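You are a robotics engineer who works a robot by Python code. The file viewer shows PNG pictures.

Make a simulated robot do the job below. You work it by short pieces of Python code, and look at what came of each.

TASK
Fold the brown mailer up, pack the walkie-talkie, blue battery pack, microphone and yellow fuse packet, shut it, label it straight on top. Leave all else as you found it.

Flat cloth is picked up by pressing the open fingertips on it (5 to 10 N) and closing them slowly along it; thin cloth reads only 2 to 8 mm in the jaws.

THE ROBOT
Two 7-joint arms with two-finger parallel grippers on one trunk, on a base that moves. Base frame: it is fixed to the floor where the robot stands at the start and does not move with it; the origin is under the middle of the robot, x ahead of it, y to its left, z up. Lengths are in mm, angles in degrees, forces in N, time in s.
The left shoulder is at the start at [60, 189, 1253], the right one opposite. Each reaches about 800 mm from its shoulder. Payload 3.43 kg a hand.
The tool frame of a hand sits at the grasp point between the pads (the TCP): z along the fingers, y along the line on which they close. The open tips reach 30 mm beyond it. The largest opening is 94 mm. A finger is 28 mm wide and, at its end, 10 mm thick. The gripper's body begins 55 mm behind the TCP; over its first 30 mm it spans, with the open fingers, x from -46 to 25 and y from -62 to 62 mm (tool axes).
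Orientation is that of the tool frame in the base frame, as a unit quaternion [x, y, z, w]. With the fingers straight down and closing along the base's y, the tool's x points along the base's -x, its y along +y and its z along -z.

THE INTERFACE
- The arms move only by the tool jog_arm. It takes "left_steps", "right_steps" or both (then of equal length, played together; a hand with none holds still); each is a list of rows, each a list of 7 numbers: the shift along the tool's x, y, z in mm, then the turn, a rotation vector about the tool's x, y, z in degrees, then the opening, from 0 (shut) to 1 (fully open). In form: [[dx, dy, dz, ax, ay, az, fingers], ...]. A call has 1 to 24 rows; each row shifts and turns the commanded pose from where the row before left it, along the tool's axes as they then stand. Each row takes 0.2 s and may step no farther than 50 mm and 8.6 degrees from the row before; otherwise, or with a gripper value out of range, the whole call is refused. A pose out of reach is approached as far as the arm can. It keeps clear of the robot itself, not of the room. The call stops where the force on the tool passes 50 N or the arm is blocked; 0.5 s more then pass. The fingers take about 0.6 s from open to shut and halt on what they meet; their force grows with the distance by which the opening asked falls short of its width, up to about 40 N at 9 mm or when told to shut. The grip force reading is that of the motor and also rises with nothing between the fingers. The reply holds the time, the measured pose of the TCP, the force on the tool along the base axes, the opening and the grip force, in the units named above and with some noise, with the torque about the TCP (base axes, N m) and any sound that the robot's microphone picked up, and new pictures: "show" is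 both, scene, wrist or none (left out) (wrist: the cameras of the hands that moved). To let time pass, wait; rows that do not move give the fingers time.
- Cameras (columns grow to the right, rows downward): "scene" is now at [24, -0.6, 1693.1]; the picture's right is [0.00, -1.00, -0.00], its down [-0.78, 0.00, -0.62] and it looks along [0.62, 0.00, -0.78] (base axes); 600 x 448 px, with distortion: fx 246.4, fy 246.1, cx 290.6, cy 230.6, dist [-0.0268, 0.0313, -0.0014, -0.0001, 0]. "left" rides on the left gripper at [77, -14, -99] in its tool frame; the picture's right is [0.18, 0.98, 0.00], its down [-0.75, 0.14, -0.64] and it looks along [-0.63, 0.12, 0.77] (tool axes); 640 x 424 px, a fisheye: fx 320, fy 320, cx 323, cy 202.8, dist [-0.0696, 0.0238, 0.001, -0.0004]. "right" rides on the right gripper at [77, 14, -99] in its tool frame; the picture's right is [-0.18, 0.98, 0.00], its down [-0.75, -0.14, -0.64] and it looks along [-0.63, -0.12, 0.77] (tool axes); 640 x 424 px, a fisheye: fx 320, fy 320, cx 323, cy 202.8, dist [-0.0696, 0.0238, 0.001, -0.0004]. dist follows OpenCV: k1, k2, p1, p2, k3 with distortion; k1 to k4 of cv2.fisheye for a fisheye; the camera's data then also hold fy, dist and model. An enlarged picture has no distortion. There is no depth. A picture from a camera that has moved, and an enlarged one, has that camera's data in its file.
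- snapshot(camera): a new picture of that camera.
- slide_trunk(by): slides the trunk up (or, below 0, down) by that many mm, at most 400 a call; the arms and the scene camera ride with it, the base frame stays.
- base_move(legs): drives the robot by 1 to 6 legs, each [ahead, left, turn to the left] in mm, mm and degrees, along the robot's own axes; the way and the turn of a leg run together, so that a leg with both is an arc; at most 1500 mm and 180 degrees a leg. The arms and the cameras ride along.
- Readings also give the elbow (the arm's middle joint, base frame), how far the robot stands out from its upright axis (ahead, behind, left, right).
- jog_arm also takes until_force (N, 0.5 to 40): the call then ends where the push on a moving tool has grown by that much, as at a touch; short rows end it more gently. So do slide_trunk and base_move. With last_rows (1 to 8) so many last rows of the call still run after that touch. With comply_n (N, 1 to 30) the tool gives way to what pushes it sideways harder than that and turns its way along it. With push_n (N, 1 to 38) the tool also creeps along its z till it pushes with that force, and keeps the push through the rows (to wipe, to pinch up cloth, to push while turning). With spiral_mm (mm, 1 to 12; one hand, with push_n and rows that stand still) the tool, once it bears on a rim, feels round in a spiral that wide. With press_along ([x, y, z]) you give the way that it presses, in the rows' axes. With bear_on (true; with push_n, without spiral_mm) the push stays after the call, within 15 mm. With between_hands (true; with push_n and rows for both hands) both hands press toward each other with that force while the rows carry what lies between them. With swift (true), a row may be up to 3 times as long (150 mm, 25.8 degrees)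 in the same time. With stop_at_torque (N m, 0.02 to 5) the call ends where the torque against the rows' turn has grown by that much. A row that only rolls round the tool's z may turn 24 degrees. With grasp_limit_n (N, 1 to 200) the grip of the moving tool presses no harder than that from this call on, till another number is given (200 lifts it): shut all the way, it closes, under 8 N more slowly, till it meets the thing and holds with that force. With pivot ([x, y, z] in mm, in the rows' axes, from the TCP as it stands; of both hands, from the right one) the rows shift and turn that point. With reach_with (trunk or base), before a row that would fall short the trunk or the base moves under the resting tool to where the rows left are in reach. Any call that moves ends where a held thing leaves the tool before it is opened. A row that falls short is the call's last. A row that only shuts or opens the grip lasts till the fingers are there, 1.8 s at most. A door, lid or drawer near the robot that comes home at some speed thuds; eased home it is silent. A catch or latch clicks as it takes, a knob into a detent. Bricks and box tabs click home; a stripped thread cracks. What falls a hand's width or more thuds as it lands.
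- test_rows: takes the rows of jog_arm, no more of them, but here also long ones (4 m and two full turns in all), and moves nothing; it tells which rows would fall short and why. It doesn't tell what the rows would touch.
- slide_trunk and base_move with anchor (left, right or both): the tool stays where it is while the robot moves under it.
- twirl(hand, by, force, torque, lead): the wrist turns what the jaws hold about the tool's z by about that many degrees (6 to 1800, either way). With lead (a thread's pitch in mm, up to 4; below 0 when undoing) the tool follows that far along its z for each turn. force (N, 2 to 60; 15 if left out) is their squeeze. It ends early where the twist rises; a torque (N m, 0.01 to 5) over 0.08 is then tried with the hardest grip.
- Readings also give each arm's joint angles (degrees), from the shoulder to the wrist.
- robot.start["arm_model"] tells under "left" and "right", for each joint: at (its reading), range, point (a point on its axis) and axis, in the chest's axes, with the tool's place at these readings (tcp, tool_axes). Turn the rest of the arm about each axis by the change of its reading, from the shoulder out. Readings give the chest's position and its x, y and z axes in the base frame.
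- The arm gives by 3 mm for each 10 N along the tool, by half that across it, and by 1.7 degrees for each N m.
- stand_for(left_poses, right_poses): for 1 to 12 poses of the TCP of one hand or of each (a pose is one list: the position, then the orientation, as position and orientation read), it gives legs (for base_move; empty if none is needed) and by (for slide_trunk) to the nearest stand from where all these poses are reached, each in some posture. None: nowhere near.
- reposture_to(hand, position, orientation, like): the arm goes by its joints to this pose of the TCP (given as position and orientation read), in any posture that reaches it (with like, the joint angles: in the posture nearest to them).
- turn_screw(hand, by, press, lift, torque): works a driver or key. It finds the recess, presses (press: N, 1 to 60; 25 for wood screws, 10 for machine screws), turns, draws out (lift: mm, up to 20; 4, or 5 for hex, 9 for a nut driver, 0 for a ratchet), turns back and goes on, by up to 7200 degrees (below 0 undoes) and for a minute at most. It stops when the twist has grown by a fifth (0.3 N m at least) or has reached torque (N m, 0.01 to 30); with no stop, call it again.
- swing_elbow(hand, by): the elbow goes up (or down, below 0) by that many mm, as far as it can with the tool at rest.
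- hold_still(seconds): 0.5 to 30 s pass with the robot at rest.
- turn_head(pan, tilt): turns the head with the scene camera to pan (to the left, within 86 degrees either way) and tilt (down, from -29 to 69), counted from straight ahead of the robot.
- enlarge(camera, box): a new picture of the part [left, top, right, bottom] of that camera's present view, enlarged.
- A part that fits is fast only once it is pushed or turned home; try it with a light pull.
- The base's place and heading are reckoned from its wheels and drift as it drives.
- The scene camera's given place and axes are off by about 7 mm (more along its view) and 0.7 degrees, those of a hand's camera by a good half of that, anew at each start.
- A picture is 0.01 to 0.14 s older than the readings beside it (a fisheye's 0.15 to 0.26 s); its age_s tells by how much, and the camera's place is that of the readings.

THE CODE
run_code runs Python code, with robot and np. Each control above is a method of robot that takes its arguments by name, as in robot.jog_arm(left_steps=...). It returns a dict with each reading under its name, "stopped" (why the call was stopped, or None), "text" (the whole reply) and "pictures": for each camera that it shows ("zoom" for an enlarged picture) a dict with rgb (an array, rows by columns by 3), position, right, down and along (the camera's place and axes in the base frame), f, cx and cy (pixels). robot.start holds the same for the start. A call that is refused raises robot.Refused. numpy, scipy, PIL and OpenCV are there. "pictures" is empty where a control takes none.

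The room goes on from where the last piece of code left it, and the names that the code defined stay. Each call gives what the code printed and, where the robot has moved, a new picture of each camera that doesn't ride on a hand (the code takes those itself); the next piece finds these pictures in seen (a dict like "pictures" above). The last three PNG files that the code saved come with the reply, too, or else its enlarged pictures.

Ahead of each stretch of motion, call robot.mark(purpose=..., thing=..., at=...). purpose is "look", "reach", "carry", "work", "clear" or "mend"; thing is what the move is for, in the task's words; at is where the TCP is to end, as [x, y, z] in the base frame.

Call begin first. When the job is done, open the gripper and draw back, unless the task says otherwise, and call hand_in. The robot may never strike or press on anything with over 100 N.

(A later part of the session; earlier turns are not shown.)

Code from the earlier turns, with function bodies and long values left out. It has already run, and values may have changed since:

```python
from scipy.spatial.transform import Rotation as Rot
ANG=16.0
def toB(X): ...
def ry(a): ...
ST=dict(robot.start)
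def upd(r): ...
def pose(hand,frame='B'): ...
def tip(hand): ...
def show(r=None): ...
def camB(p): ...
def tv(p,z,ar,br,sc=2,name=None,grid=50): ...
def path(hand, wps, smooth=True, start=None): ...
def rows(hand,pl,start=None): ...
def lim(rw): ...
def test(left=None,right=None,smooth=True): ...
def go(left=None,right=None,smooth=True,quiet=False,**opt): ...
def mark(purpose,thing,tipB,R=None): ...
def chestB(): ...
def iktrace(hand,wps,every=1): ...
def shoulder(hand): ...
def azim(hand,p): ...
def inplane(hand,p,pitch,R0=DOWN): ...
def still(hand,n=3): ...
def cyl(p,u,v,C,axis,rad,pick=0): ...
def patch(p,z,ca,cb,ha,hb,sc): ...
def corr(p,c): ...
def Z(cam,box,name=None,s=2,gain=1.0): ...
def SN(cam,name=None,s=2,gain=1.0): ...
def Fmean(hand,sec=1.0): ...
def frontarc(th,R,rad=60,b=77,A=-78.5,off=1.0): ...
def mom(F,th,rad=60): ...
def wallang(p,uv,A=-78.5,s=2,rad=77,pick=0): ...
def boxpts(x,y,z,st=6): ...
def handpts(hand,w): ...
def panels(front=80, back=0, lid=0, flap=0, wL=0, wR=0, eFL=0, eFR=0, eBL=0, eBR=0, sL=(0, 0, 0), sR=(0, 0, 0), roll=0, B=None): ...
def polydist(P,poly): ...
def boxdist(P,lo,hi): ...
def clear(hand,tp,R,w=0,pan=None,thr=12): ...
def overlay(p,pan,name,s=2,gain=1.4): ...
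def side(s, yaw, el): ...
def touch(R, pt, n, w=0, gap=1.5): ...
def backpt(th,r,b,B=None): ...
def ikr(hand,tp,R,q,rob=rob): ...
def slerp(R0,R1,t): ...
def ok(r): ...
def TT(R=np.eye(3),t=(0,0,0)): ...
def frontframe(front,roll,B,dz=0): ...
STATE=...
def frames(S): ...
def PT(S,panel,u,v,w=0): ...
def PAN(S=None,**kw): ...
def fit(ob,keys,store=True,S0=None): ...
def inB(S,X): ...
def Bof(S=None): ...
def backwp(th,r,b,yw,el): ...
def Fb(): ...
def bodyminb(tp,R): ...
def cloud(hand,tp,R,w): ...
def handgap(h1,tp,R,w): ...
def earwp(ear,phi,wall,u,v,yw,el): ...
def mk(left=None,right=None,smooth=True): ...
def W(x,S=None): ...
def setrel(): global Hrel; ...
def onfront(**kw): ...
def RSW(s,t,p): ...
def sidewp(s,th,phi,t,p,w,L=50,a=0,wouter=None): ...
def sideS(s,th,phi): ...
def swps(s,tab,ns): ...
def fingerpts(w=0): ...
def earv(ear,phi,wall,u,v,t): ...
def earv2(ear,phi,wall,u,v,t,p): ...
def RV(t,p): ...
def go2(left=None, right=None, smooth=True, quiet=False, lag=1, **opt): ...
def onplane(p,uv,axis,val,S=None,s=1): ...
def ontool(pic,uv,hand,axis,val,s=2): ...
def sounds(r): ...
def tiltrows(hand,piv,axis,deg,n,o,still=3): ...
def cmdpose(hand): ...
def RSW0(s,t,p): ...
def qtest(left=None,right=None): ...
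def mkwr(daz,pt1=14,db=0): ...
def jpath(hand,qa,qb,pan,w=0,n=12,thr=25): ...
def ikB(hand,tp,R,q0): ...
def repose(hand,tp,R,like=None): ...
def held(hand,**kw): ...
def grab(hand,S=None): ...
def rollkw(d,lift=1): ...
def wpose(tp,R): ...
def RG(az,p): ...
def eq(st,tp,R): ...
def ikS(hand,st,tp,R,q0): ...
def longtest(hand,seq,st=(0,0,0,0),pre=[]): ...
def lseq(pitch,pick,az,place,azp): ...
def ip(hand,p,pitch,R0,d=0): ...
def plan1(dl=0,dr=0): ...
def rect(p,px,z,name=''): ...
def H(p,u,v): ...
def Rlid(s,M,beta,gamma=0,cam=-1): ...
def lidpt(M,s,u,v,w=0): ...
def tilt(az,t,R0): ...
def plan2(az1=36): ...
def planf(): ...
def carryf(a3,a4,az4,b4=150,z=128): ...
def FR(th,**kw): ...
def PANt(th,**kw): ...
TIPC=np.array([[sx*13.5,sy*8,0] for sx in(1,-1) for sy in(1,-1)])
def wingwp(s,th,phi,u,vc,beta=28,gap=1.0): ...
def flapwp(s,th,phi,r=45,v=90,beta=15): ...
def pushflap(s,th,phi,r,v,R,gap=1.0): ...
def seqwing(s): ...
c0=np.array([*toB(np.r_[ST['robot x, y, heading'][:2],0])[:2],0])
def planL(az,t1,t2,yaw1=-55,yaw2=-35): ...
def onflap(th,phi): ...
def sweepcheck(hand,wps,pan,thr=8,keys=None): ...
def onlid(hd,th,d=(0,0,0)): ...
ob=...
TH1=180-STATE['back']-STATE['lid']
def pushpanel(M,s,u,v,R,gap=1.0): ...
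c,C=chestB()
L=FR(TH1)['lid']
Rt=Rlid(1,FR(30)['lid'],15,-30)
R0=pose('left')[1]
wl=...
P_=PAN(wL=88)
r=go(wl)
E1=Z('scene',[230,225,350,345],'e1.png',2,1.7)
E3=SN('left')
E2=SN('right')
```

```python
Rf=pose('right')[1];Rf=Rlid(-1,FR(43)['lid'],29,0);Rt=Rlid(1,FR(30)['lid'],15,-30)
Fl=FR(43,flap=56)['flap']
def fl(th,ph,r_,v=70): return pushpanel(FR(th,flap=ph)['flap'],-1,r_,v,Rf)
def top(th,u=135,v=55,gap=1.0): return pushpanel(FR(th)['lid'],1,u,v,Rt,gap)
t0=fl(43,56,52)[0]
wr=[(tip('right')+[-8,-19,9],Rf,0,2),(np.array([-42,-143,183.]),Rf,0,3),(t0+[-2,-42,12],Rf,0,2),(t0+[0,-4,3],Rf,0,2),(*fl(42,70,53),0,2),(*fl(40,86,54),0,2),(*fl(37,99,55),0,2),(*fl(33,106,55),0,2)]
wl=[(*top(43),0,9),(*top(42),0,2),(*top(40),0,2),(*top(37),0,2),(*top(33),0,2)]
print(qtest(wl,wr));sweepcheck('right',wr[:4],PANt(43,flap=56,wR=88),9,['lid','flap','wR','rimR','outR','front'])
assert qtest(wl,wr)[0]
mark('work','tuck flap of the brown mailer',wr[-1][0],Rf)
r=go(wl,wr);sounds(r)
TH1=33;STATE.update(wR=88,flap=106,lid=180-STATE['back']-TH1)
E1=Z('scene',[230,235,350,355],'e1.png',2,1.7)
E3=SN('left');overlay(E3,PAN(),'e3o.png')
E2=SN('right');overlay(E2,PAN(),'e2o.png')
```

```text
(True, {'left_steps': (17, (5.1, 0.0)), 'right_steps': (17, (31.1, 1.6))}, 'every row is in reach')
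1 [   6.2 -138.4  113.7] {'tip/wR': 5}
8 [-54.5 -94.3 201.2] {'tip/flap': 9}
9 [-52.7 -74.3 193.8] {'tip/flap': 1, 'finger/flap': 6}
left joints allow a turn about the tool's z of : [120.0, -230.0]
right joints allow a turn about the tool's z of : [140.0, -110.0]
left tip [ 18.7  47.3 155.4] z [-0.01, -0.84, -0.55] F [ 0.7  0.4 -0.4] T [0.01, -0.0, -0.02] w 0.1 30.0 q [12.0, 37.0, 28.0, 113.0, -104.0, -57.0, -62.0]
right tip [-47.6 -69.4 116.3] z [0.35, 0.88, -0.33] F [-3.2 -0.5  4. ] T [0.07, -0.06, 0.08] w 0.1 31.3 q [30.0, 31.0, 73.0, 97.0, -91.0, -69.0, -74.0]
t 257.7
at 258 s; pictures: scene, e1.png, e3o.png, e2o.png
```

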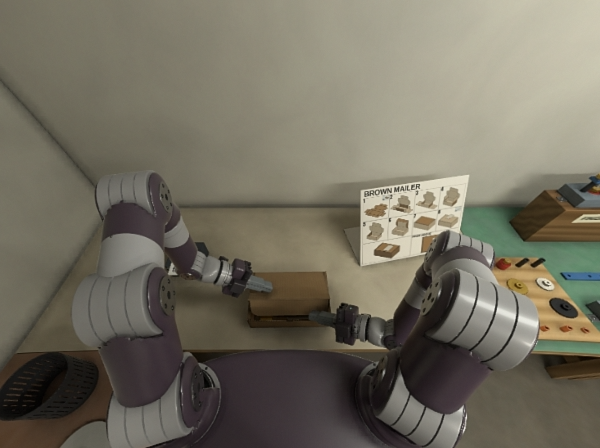

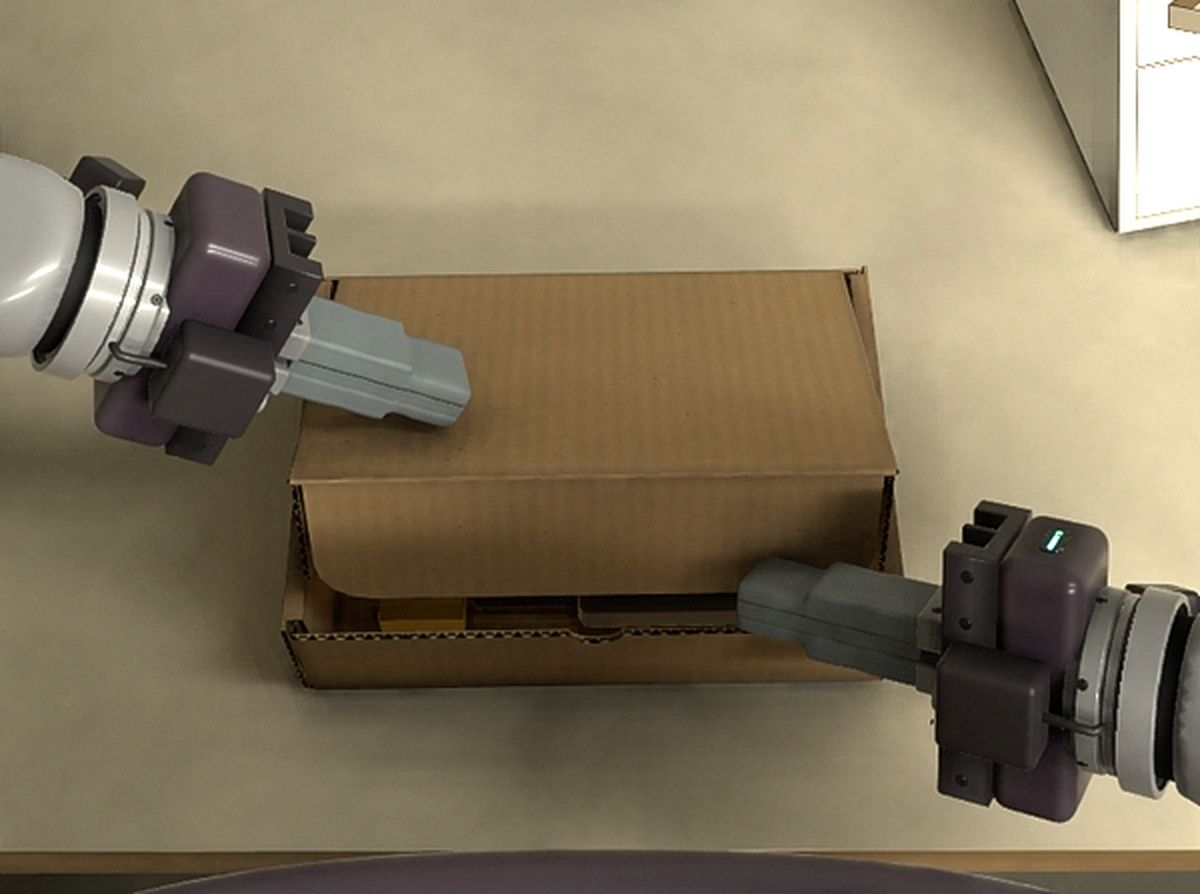

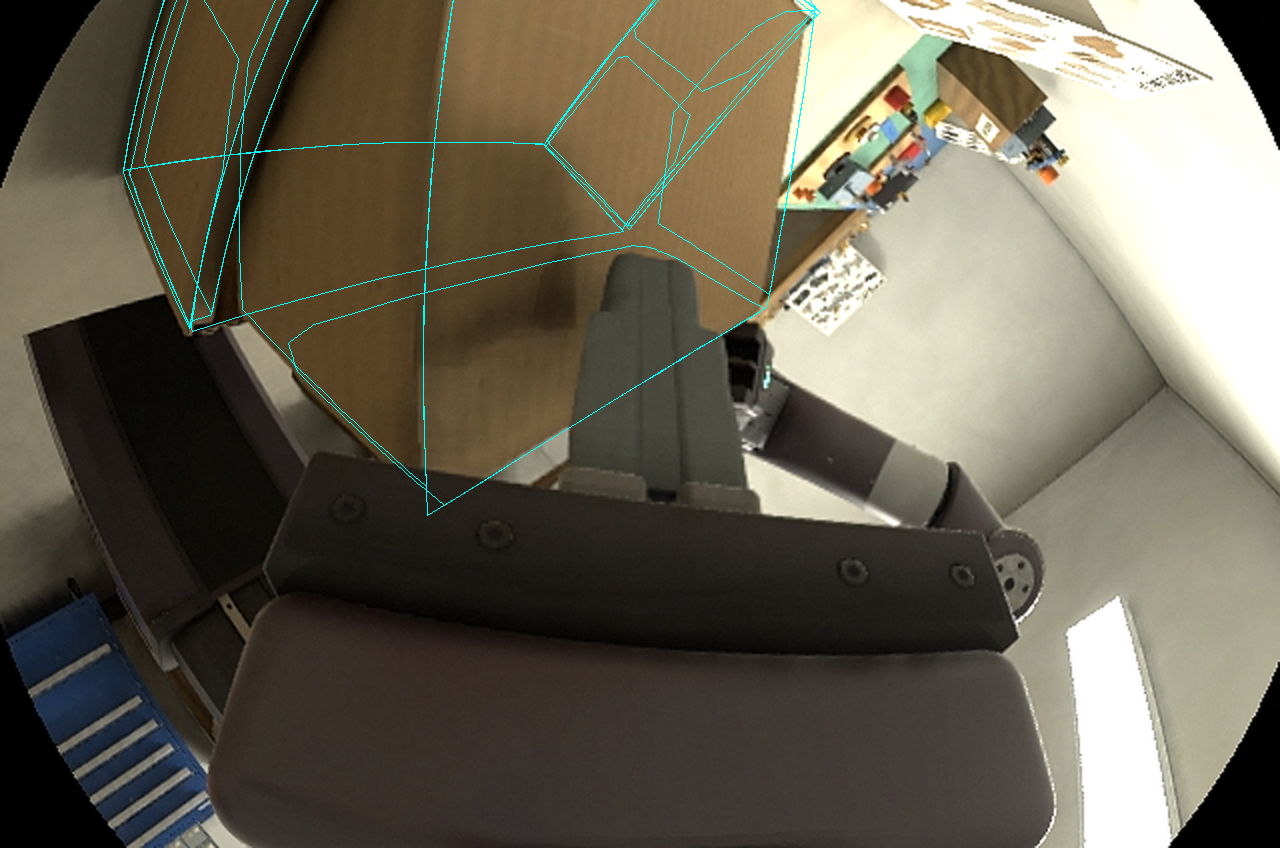

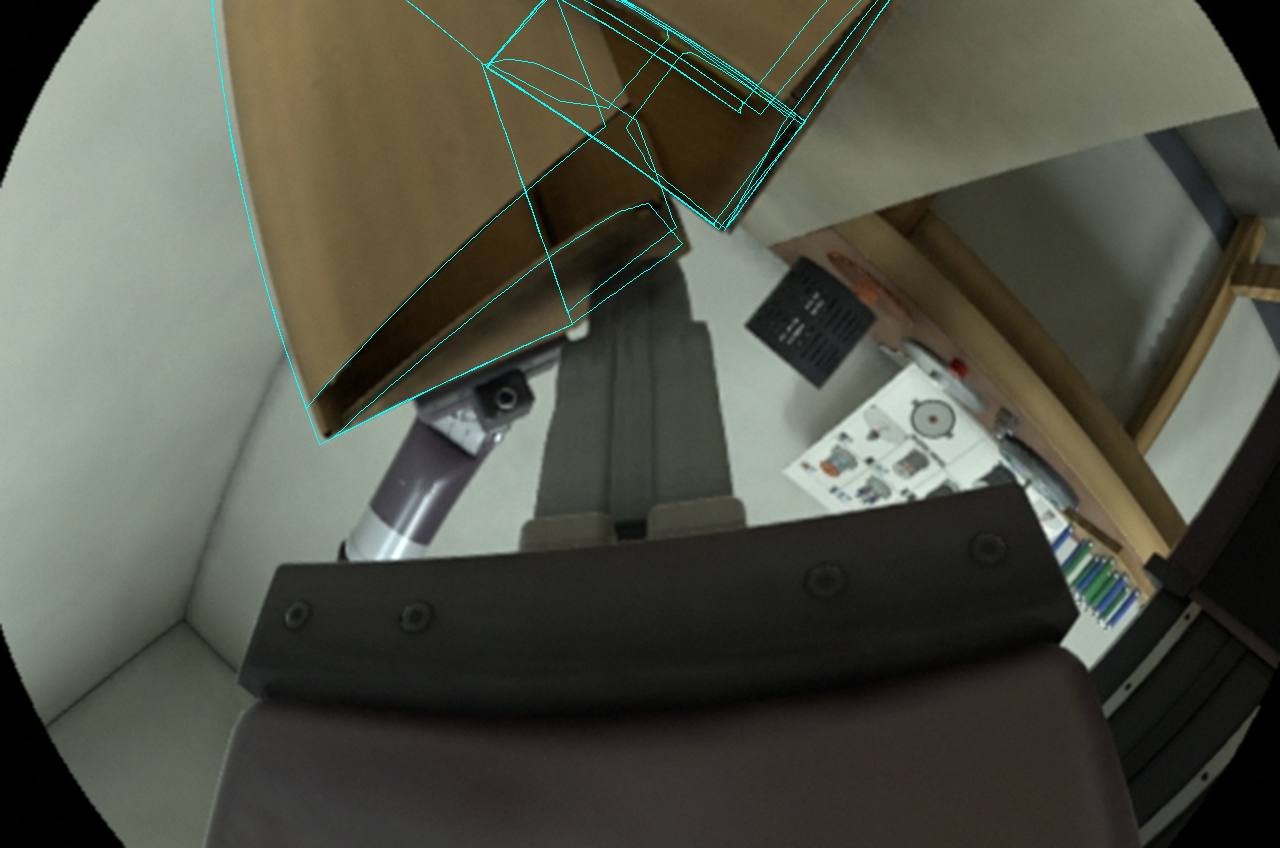

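```python
wr=[(*fl(28,106,55),0,2),(*fl(24,106,47),0,2),(*fl(19,101,34),0,2)]
wl=[(*top(28),0,2),(*top(24),0,2),(*top(19),0,2)]
print([w[0] for w in wr],qtest(wl,wr))
for th,w in zip((28,24,19),wr): P_=PANt(th);print(clear('right',w[0],Rf,0,{k:P_[k] for k in('rimR','outR','front')},15))
assert qtest(wl,wr)[0]
mark('work','tuck flap of the brown mailer',wr[-1][0],Rf)
r=go(wl,wr);sounds(r)
TH1=19;STATE.update(flap=101,lid=180-STATE['back']-TH1)
E1=Z('scene',[230,235,350,355],'e1.png',2,1.7)
E3=SN('left');overlay(E3,PAN(),'e3o.png')
E2=SN('right','e2.png',2,1.8)
```

```text
[array([-49.4, -70.3, 102.3]), array([-49.4, -70.3,  99.4]), array([-52.7, -70.3,  99.3])] (True, {'left_steps': (6, (8.0, 0.1)), 'right_steps': (6, (8.5, 0.1))}, 'every row is in reach')
{'tip/front': 7, 'finger/front': 15}
{'tip/front': 5, 'finger/front': 13}
{'tip/front': 5, 'finger/front': 15}
left joints allow a turn about the tool's z of : [110.0, -250.0]
right joints allow a turn about the tool's z of : [150.0, -100.0]
left tip [-10.1  43.7 133.4] z [-0.01, -0.84, -0.55] F [4.4 2.8 4.6] T [-0.02, -0.09, 0.14] w 0.1 30.4 q [12.0, 38.0, 33.0, 114.0, -99.0, -56.0, -71.0]
right tip [-52.5 -71.2  98.7] z [0.35, 0.88, -0.33] F [-2.4 -1.5 -0.9] T [-0.06, 0.06, 0.04] w 0.1 31.5 q [32.0, 35.0, 74.0, 94.0, -92.0, -68.0, -75.0]
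t 259.2
at 259 s; pictures: scene, e1.png, e3o.png, e2.png
```

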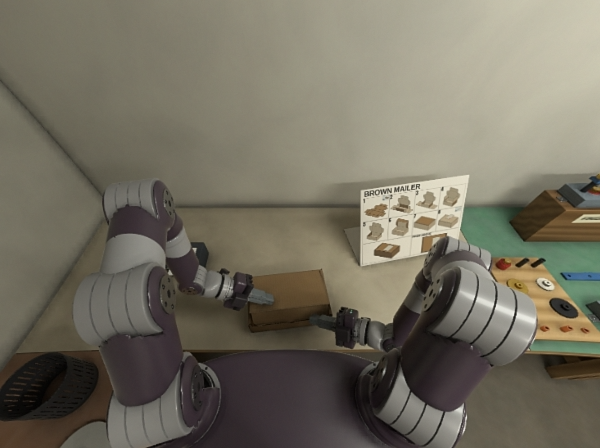

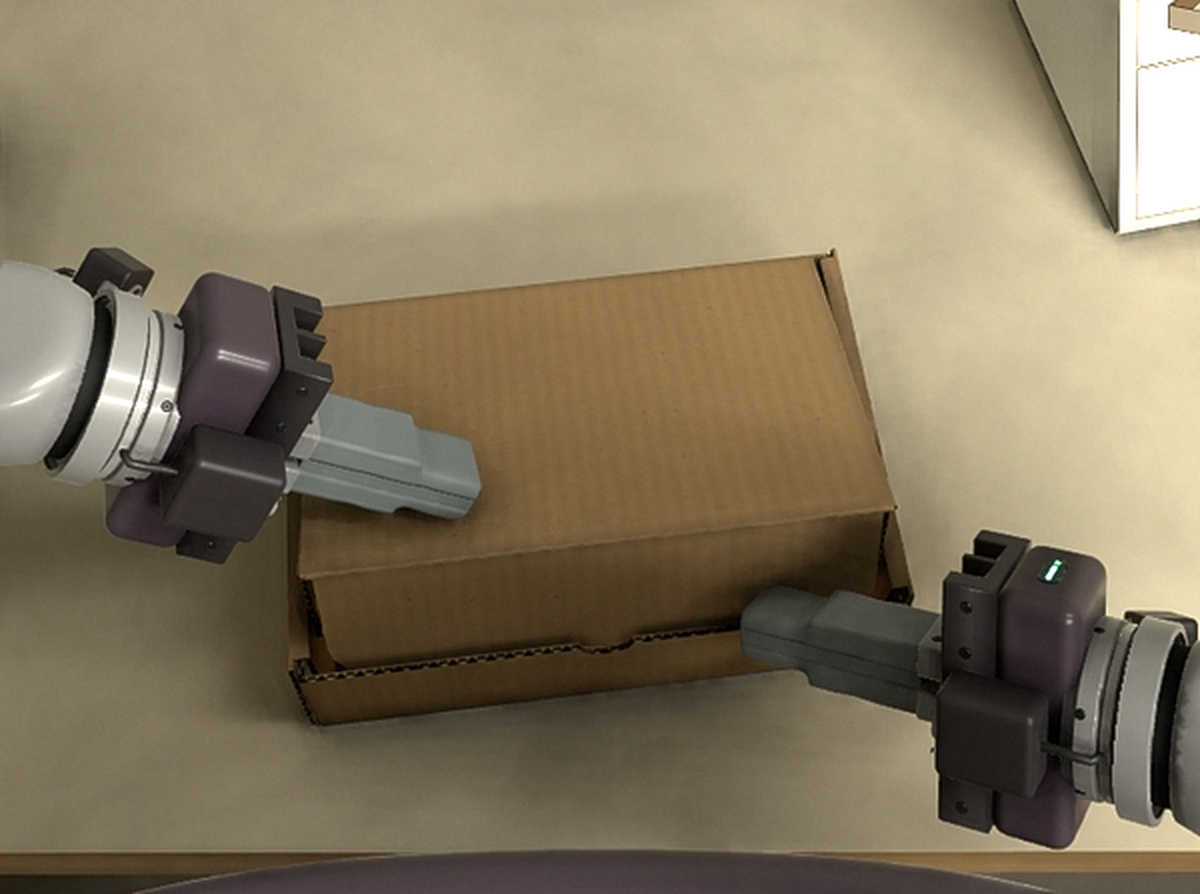

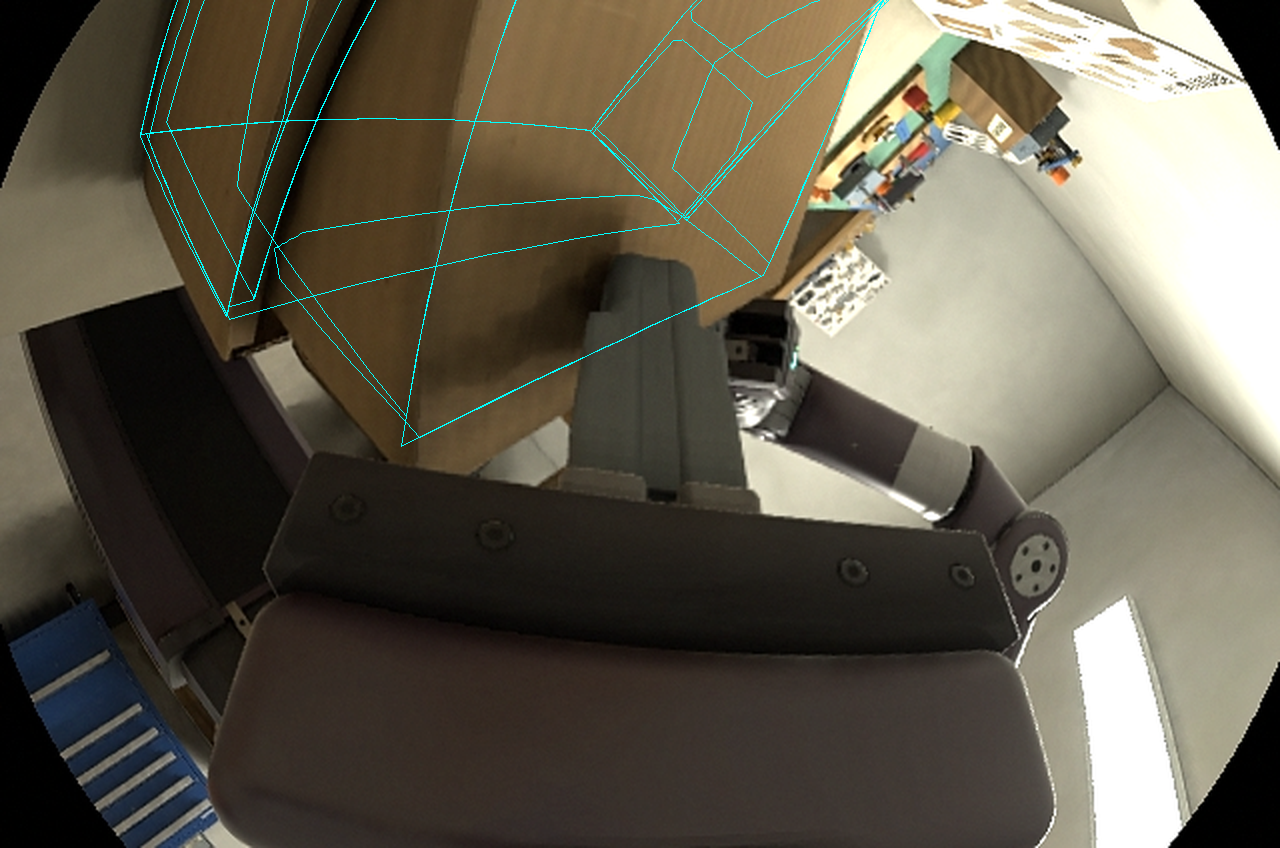

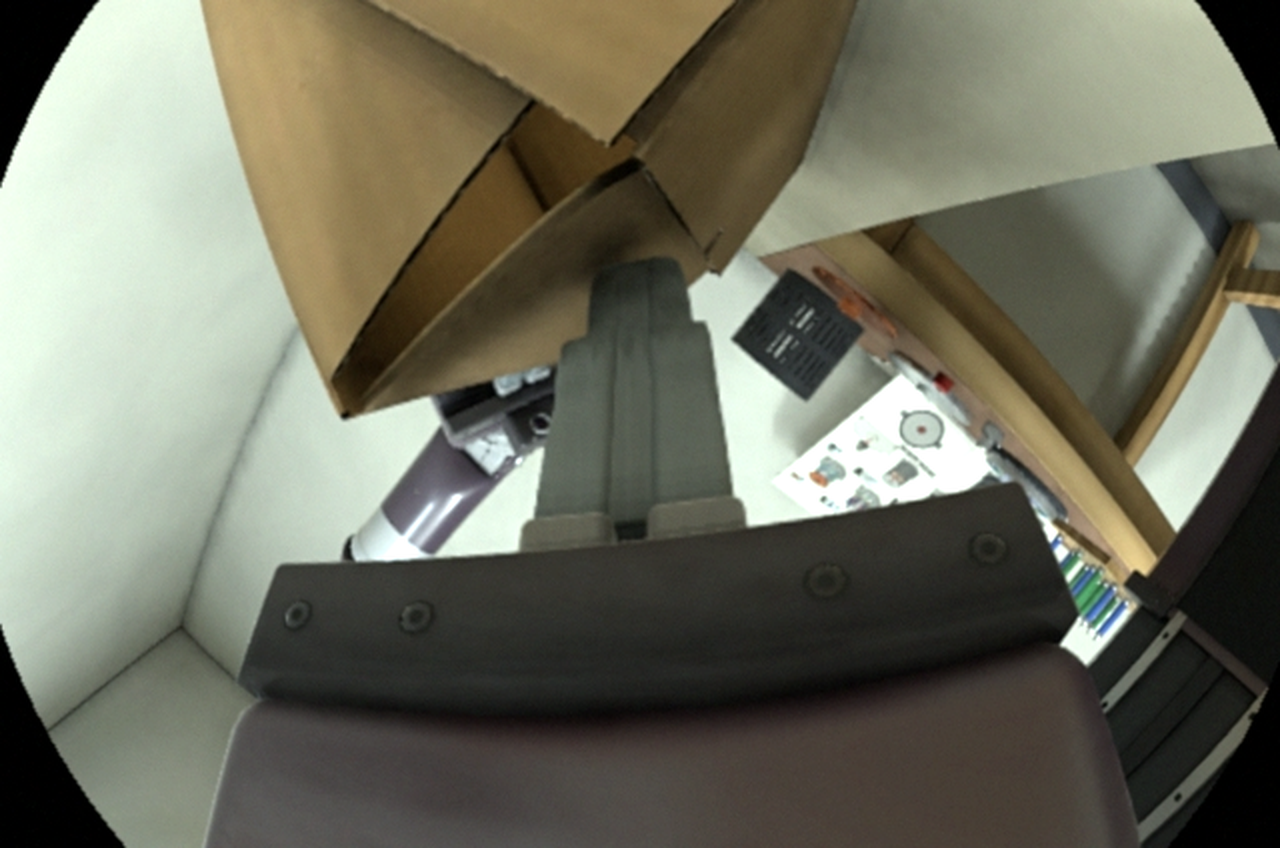

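```python
ob=[(E1,(295,681),'front',-77.3,125.5,0),(E1,(316,725),'base',-82,127,-1),
(E1,(815,258),'lid',0,-117,-1),(E1,(834,251),'back',78,-125.5,0),
(E1,(300,577),'lid',160,117,-1),(E1,(895,508),'lid',160,-117,-1),
(E3,(145,183),'base',-82,128.5,-1),(E3,(226,361),'front',-77.3,126.5,-1),
(E2,(624,134),'front',-77.3,-126.5,-1),(E2,(717,273),'front',-77.3,126.5,-1),(E2,(802,163),'base',-82,128.5,-1),(E2,(345,417),'lid',160,-117,0)]
fit(ob,['a','b','yaw','lid','front','roll','pitch'],store=False)
fit(ob,['a','b','yaw','lid','front'],store=True)
TH1=180-STATE['back']-STATE['lid'];print(TH1)
overlay(E1,PAN(),'e1o.png');overlay(E2,PAN(),'e2o.png');overlay(E3,PAN(),'e3o.png')
for hd in('left','right'): print((np.linalg.inv(FR(TH1)['lid'])@np.r_[tip(hd),1])[:3],inB(STATE,tip(hd)))
```

```text
{'a': 32.5, 'b': -2.1, 'yaw': 6.0, 'lid': 68.0, 'front': 89.0, 'roll': 0.3, 'pitch': 0.6} res [3.2 1.  2.2 1.8 0.8 1.3 1.5 2.8 2.8 1.4 1.8 0.9]
{'a': 32.1, 'b': -2.6, 'yaw': 6.0, 'lid': 68.2, 'front': 88.6} res [3.  1.8 1.6 2.3 1.1 0.8 2.  2.1 2.9 2.1 3.3 1.2]
22.020201311371622
[130.7  50.5  -6.4] [-37.2  50.5 132.9]
[167.8 -59.4  46.1] [-91.3 -59.4  98.2]
at 259 s; pictures: e1o.png, e2o.png, e3o.png
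```

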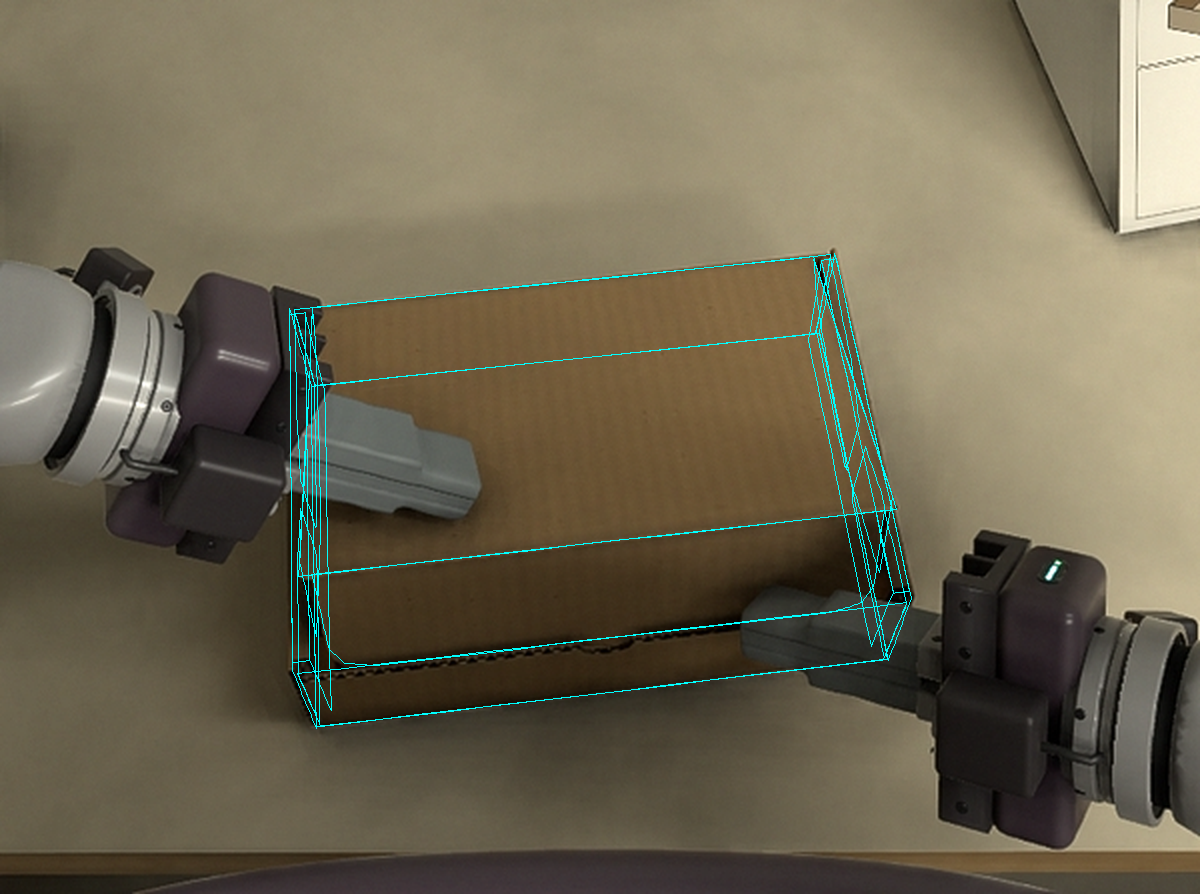

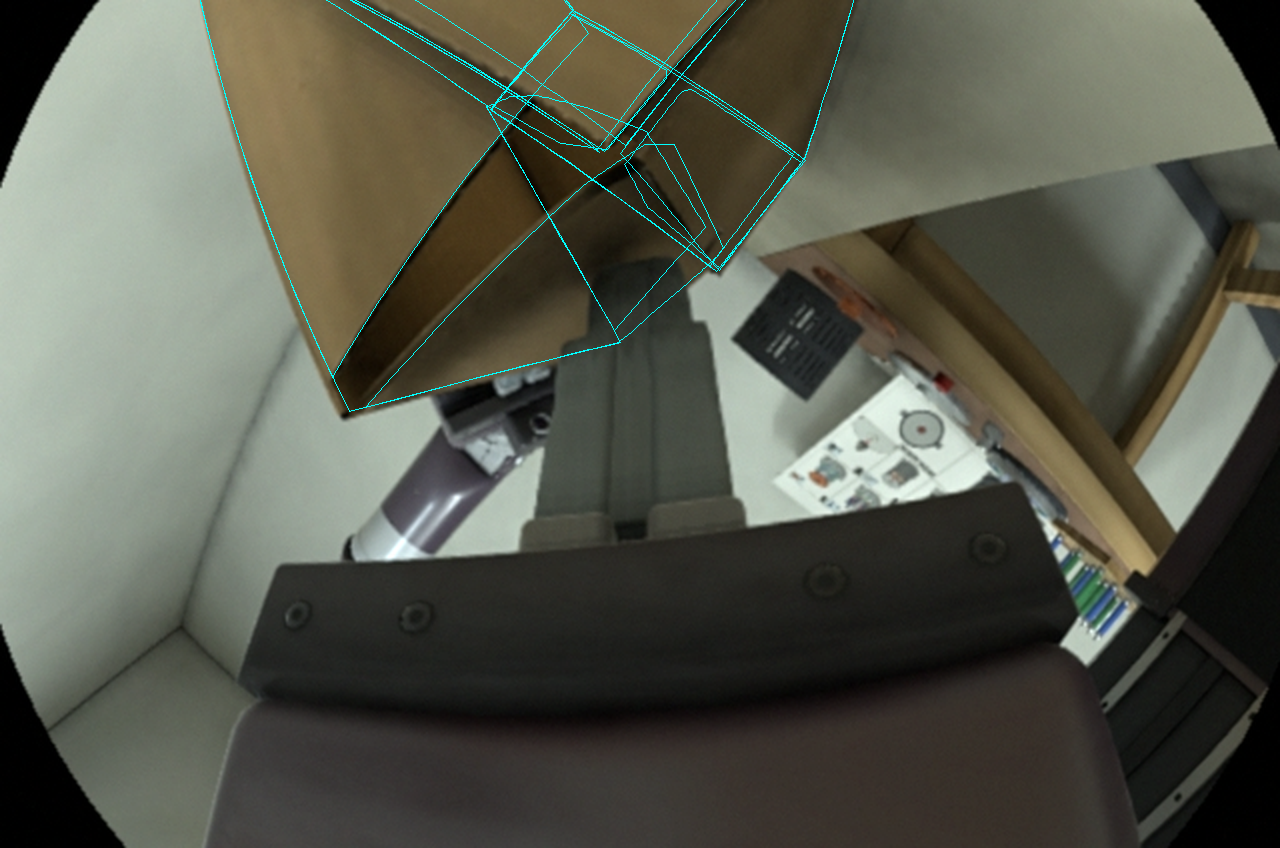

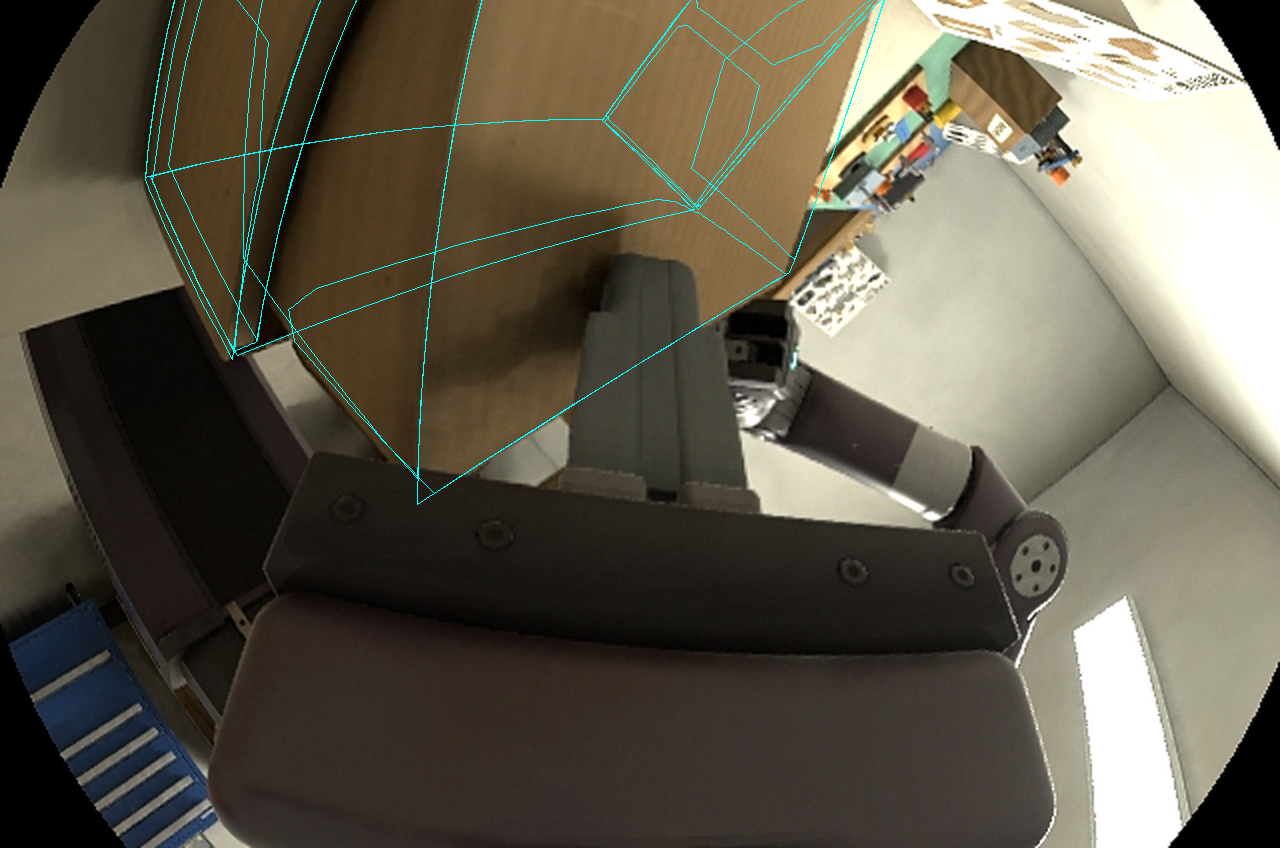

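```python
def topc(th,u,v):
    L=FR(th)['lid'];k=(TIPC@Rt.T@L[:3,2]).max();return lidpt(L,1,u,v,-1-k),Rt
print(topc(22,130.7,50.5)[0],tip('left'))
RRp=Rlid(-1,FR(30)['lid'],15,-30)
wl=[(*topc(20,129.5,50.5),0,2),(*topc(12,127.5,50.5),0,3),(*topc(4,126.5,50.5),0,3)]
wr=[(tip('right')+[-10,-22,10],Rf,0,2),(np.array([-45,-150,150.]),slerp(Rf,RRp,0.55),0,3),(np.array([-10,-180,170.]),RRp,0,3)]
print([w[0] for w in wl],qtest(wl,wr));sweepcheck('right',wr,PAN(),9,['lid','flap','wR','rimR','outR','front'])
assert qtest(wl,wr)[0]
mark('work','lid of the brown mailer',topc(-1,126,50.5)[0],Rt)
r=go(wl,wr);sounds(r)
wl=[(*topc(-3.5,126,50.5),0,6)]
r=go(wl,until_force=6);sounds(r)
TH1=0;STATE.update(flap=89,lid=180-STATE['back']-TH1)
E1=Z('scene',[230,235,350,355],'e1.png',2,1.7)
E3=SN('left');overlay(E3,PAN(),'e3o.png')
E2=SN('right','e2.png',2,1.8)
```

```text
[ -9.7  43.8 134.6] [-10.1  43.7 133.4]
[array([-10.3,  43.7, 130.4]), array([-14. ,  43.3, 114.6]), array([-16.7,  43. ,  98.6])] (True, {'left_steps': (8, (6.3, 0.1)), 'right_steps': (8, (29.2, 7.1))}, 'every row is in reach')
1 [-59.8 -80.8 102.3] {'tip/flap': 9}
left joints allow a turn about the tool's z of : [120.0, -250.0]
right joints allow a turn about the tool's z of : [220.0, -130.0]
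left tip [-17.2  43.   99.9] z [-0.01, -0.84, -0.55] F [ 0.4 -2.1  3.1] T [-0.13, -0.08, -0.01] w 0.1 30.5 q [13.0, 44.0, 36.0, 110.0, -97.0, -55.0, -75.0]
right tip [  -9.9 -180.4  169.9] z [-0.11, 0.83, -0.55] F [ 0.2 -0.1  0.2] T [0.01, -0.0, -0.01] w 0.1 31.0 q [32.0, 25.0, 47.0, 92.0, -136.0, -67.0, -51.0]
t 261.3
STOPPED: stopped in row 6 (left hand): the force on the tool changed by as much as was asked; the commanded pose now lies on the row's line, as far along as the tool got
left joints allow a turn about the tool's z of : [120.0, -250.0]
stopped in row 6 (left hand) : the force on the tool changed by as much as was asked; the commanded pose now lies on the row's line, as far along as the tool got
left tip [-16.8  44.1  86.3] z [-0.01, -0.84, -0.54] F [ 0.6 -1.7  3.2] T [-0.12, -0.05, 0.0] w 0.1 30.2 q [13.0, 47.0, 36.0, 108.0, -97.0, -56.0, -76.0]
right tip [  -9.9 -180.3  169.8] z [-0.11, 0.83, -0.55] F [-0.4  0.5  0.1] T [0.02, 0.0, 0.01] w 0.1 31.4 q [32.0, 25.0, 47.0, 92.0, -136.0, -67.0, -51.0]
t 263.3
at 263 s; pictures: scene, e1.png, e3o.png, e2.png
```

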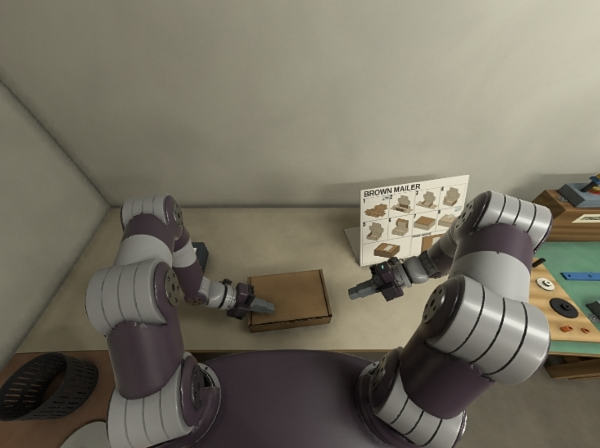

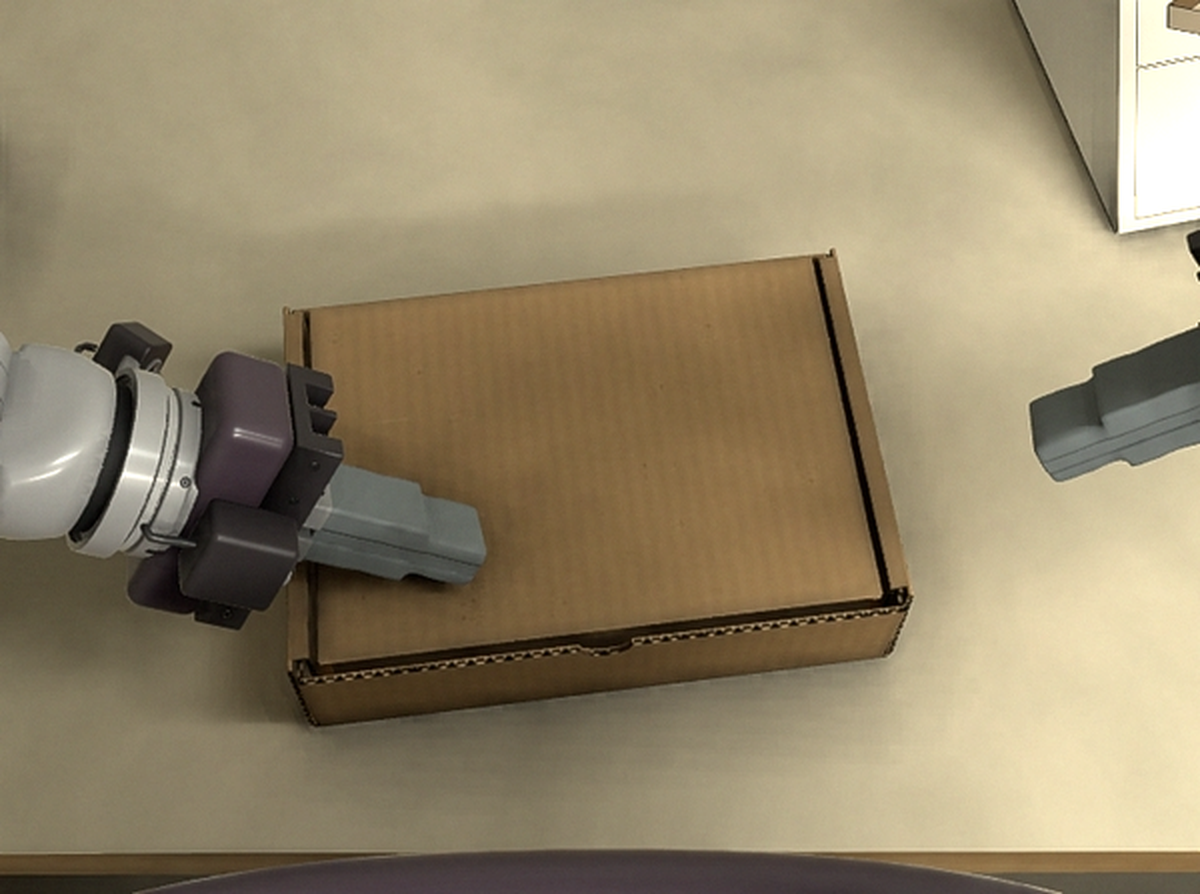

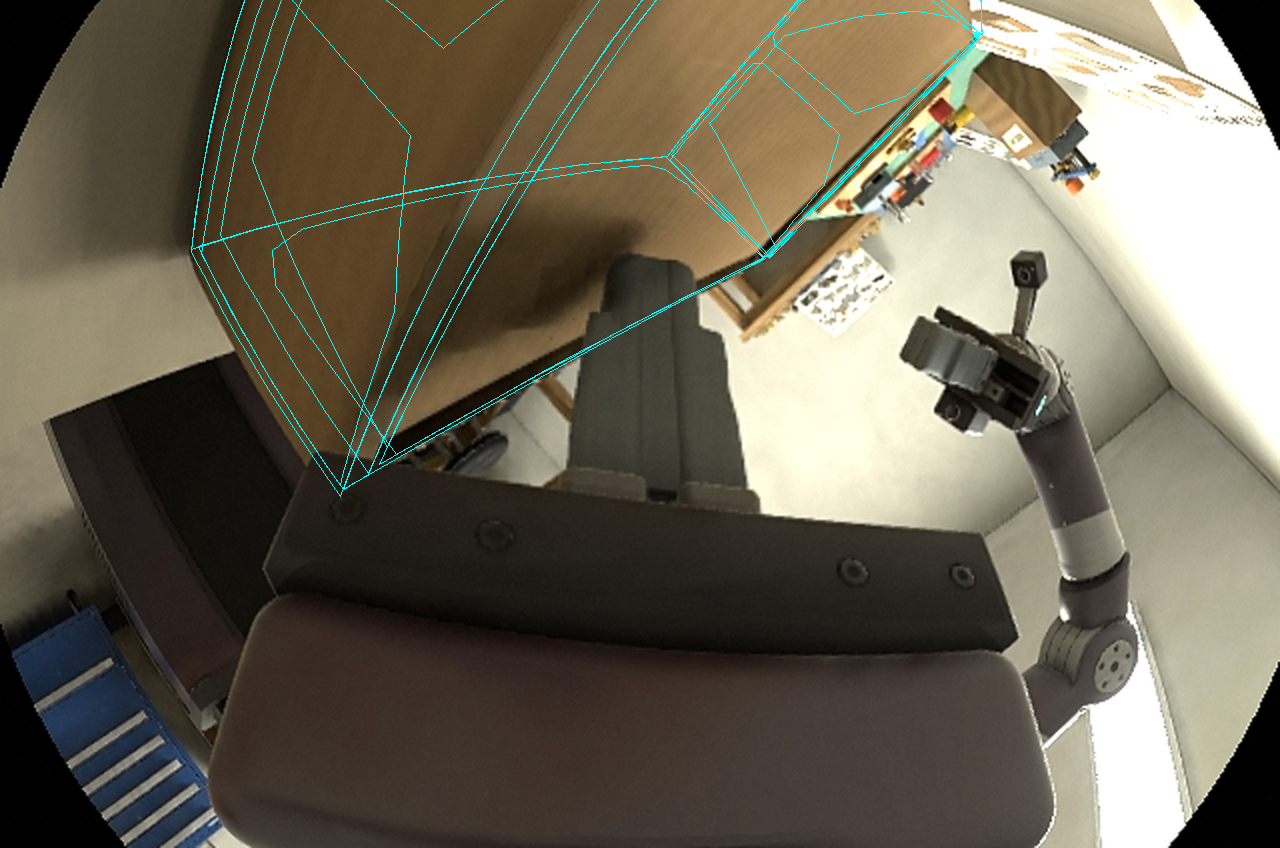

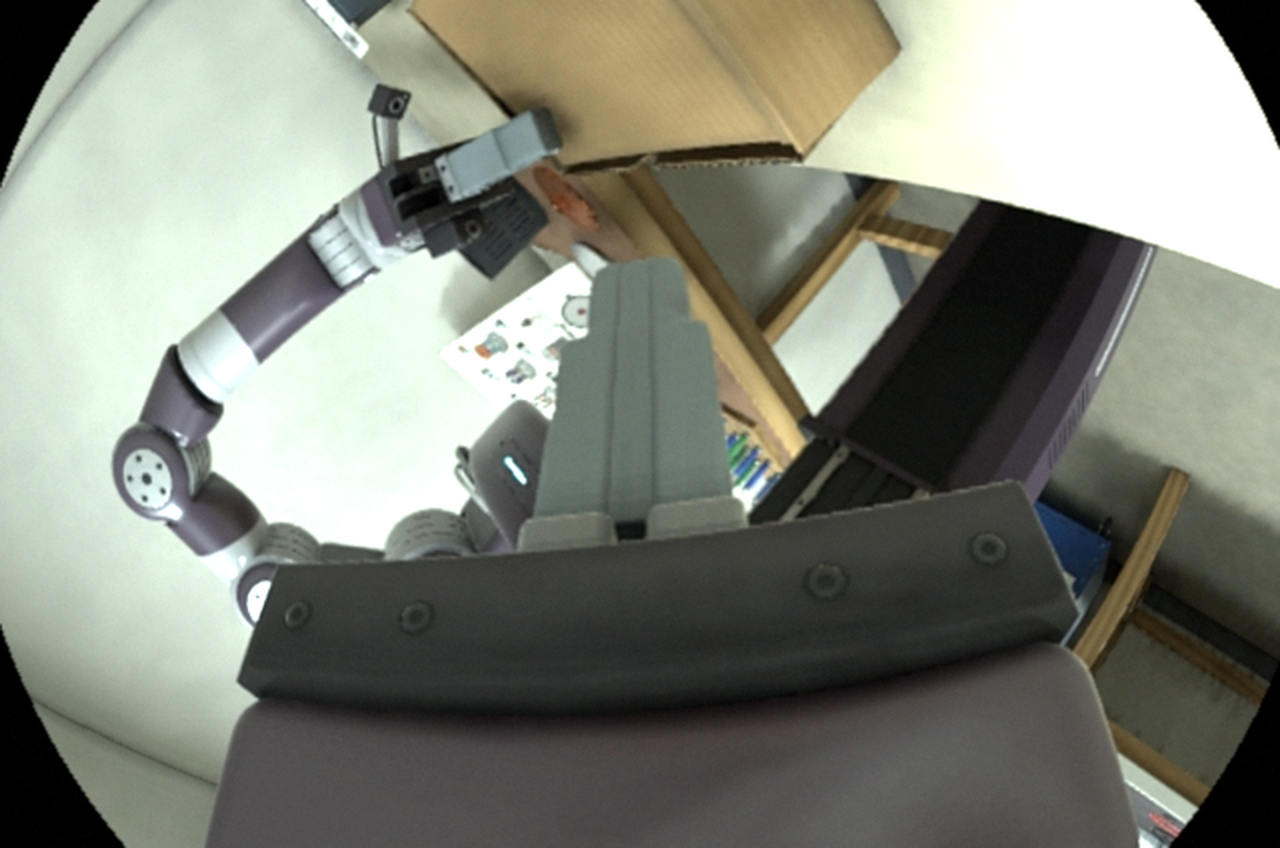

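```python
print(c0,ANG)
def RP(az,p,cam=1):
    a,pp=np.radians(az),np.radians(p);z=np.array([np.cos(a)*np.cos(pp),np.sin(a)*np.cos(pp),-np.sin(pp)]);x=cam*np.array([-np.sin(a),np.cos(a),0]);return np.c_[x,np.cross(z,x),z]
up=[(tip('left')+[0,20,40],Rt)]
for d in (0,-80,-110,-140,-170):
  for p in (15,25):
    st=(d,0,0,0)
    seq=[(np.array([20,200,140.]),slerp(Rt,RP(0,p),0.5)),(np.array([70,374,95.]),RP(0,p)),(np.array([133,374,78.]),RP(0,p)),(np.array([70,374,170.]),RP(0,p)),(np.array([20,180,180.]),RP(3,p)),(np.array([0,-6,130.]),RP(6,p)),(np.array([-3,-6,92.]),RP(6,p)),(np.array([-35,-9,100.]),RP(6,p))]
    print(d,p,longtest('left',seq,st,up)[:260])
```

```text
[-325.9   -3.1    0. ] 16.0
0 15 left hand would fall short: row 6, 7, 8, 9 (row 6: the arm would meet the robot's body; short by 86.0 mm and 1.0 degrees; another posture of the arm reaches the last pose; with reach_with the robot looks for a place from which the rows are in reach)
0 25 left hand would fall short: row 6, 7, 8, 9 (row 6: the arm would meet the robot's body; short by 86.0 mm and 1.0 degrees; the last pose is in reach with the trunk moved by -200.0 mm; with reach_with the robot looks for a place from which the rows are in reach)
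-80 15 left hand would fall short: row 7, 8, 9 (row 7: the arm would meet the robot's body; short by 141.0 mm and 3.0 degrees; the last pose is in reach with the trunk moved by -200.0 mm; with reach_with the robot looks for a place from which the rows are in reach)
-80 25 left hand would fall short: row 7, 8, 9 (row 7: the arm would meet the robot's body; short by 15.0 mm and 0.0 degrees; the last pose is in reach with the trunk moved by -150.0 mm; with reach_with the robot looks for a place from which the rows are in reach)
-110 15 left hand would fall short: row 9 (row 9: the arm would meet the robot's body; short by 14.0 mm and 0.0 degrees; the last pose is in reach with the trunk moved by -200.0 mm; with reach_with the robot looks for a place from which the rows are in reach)
-110 25 left hand would fall short: row 9 (row 9: the arm would meet the robot's body; short by 6.0 mm and 0.0 degrees; the last pose is in reach with the trunk moved by 50.0 mm; with reach_with the robot looks for a place from which the rows are in reach)
-140 15 every row is in reach
-140 25 every row is in reach
-170 15 every row is in reach
-170 25 every row is in reach
at 263 s; pictures: scene
```

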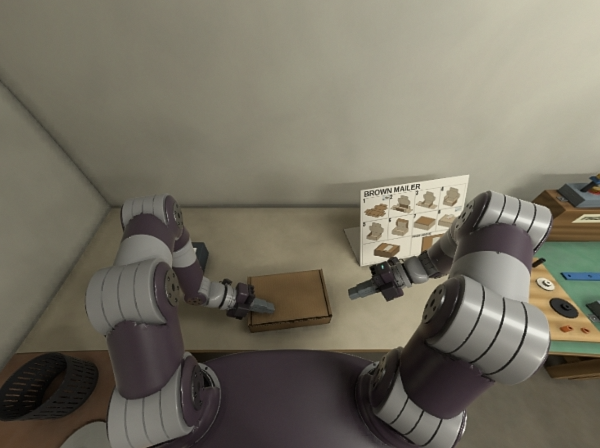

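```python
print(toB((0,0,0)),{k:v for k,v in ST.items() if 'out' in k or 'stands' in k})
RPk=RP(0,15)
print(np.degrees(Rot.from_matrix(Rt.T@RPk).magnitude()))
wl=[(tip('left')+[-2,22,32],slerp(Rt,RPk,0.1),0.05,2),(np.array([20,230,130.]),slerp(Rt,RPk,0.55),0.25,6),(np.array([70,372,95.]),RPk,0.42,7)]
print(qtest(wl));P_=PAN();sweepcheck('left',wl,P_,20,['lid','rimL','outL','front']);iktrace('left',wl,2)
```

```text
[-650.8  -38.4 -862. ] {'stands out': [427.0, 240.0, 304.0, 426.0], "left joints allow a turn about the tool's z of": [120.0, -250.0], "right joints allow a turn about the tool's z of": [220.0, -130.0]}
84.35356808454628
(True, {'left_steps': (15, (30.7, 6.3))}, 'every row is in reach')
1 [-18.5  53.2 106.1] {'tip/lid': 13, 'finger/lid': 19}
1 [ 15.4  41.8  37.8 112.1 -93.7 -55.4 -79.3] 0.0
3 [ 24.4  35.9  42.1 117.3 -87.8 -56.  -88.8] 0.0
5 [ 38.2  34.5  44.5 117.7 -86.6 -57.5 -95.7] 0.0
7 [ 49.9  35.3  45.1 115.3 -85.7 -60.5 -99. ] 0.0
9 [  56.6   37.2   46.4  112.3  -81.2  -65.1 -102.1] 0.0
11 [  60.    40.6   47.8  107.9  -74.9  -70.5 -104.4] 0.0
13 [  60.8   45.6   49.3  102.5  -66.5  -77.2 -105.9] 0.0
15 [  58.8   52.    50.3   96.2  -56.1  -84.9 -105.7] 0.0
at 263 s; pictures: scene
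```

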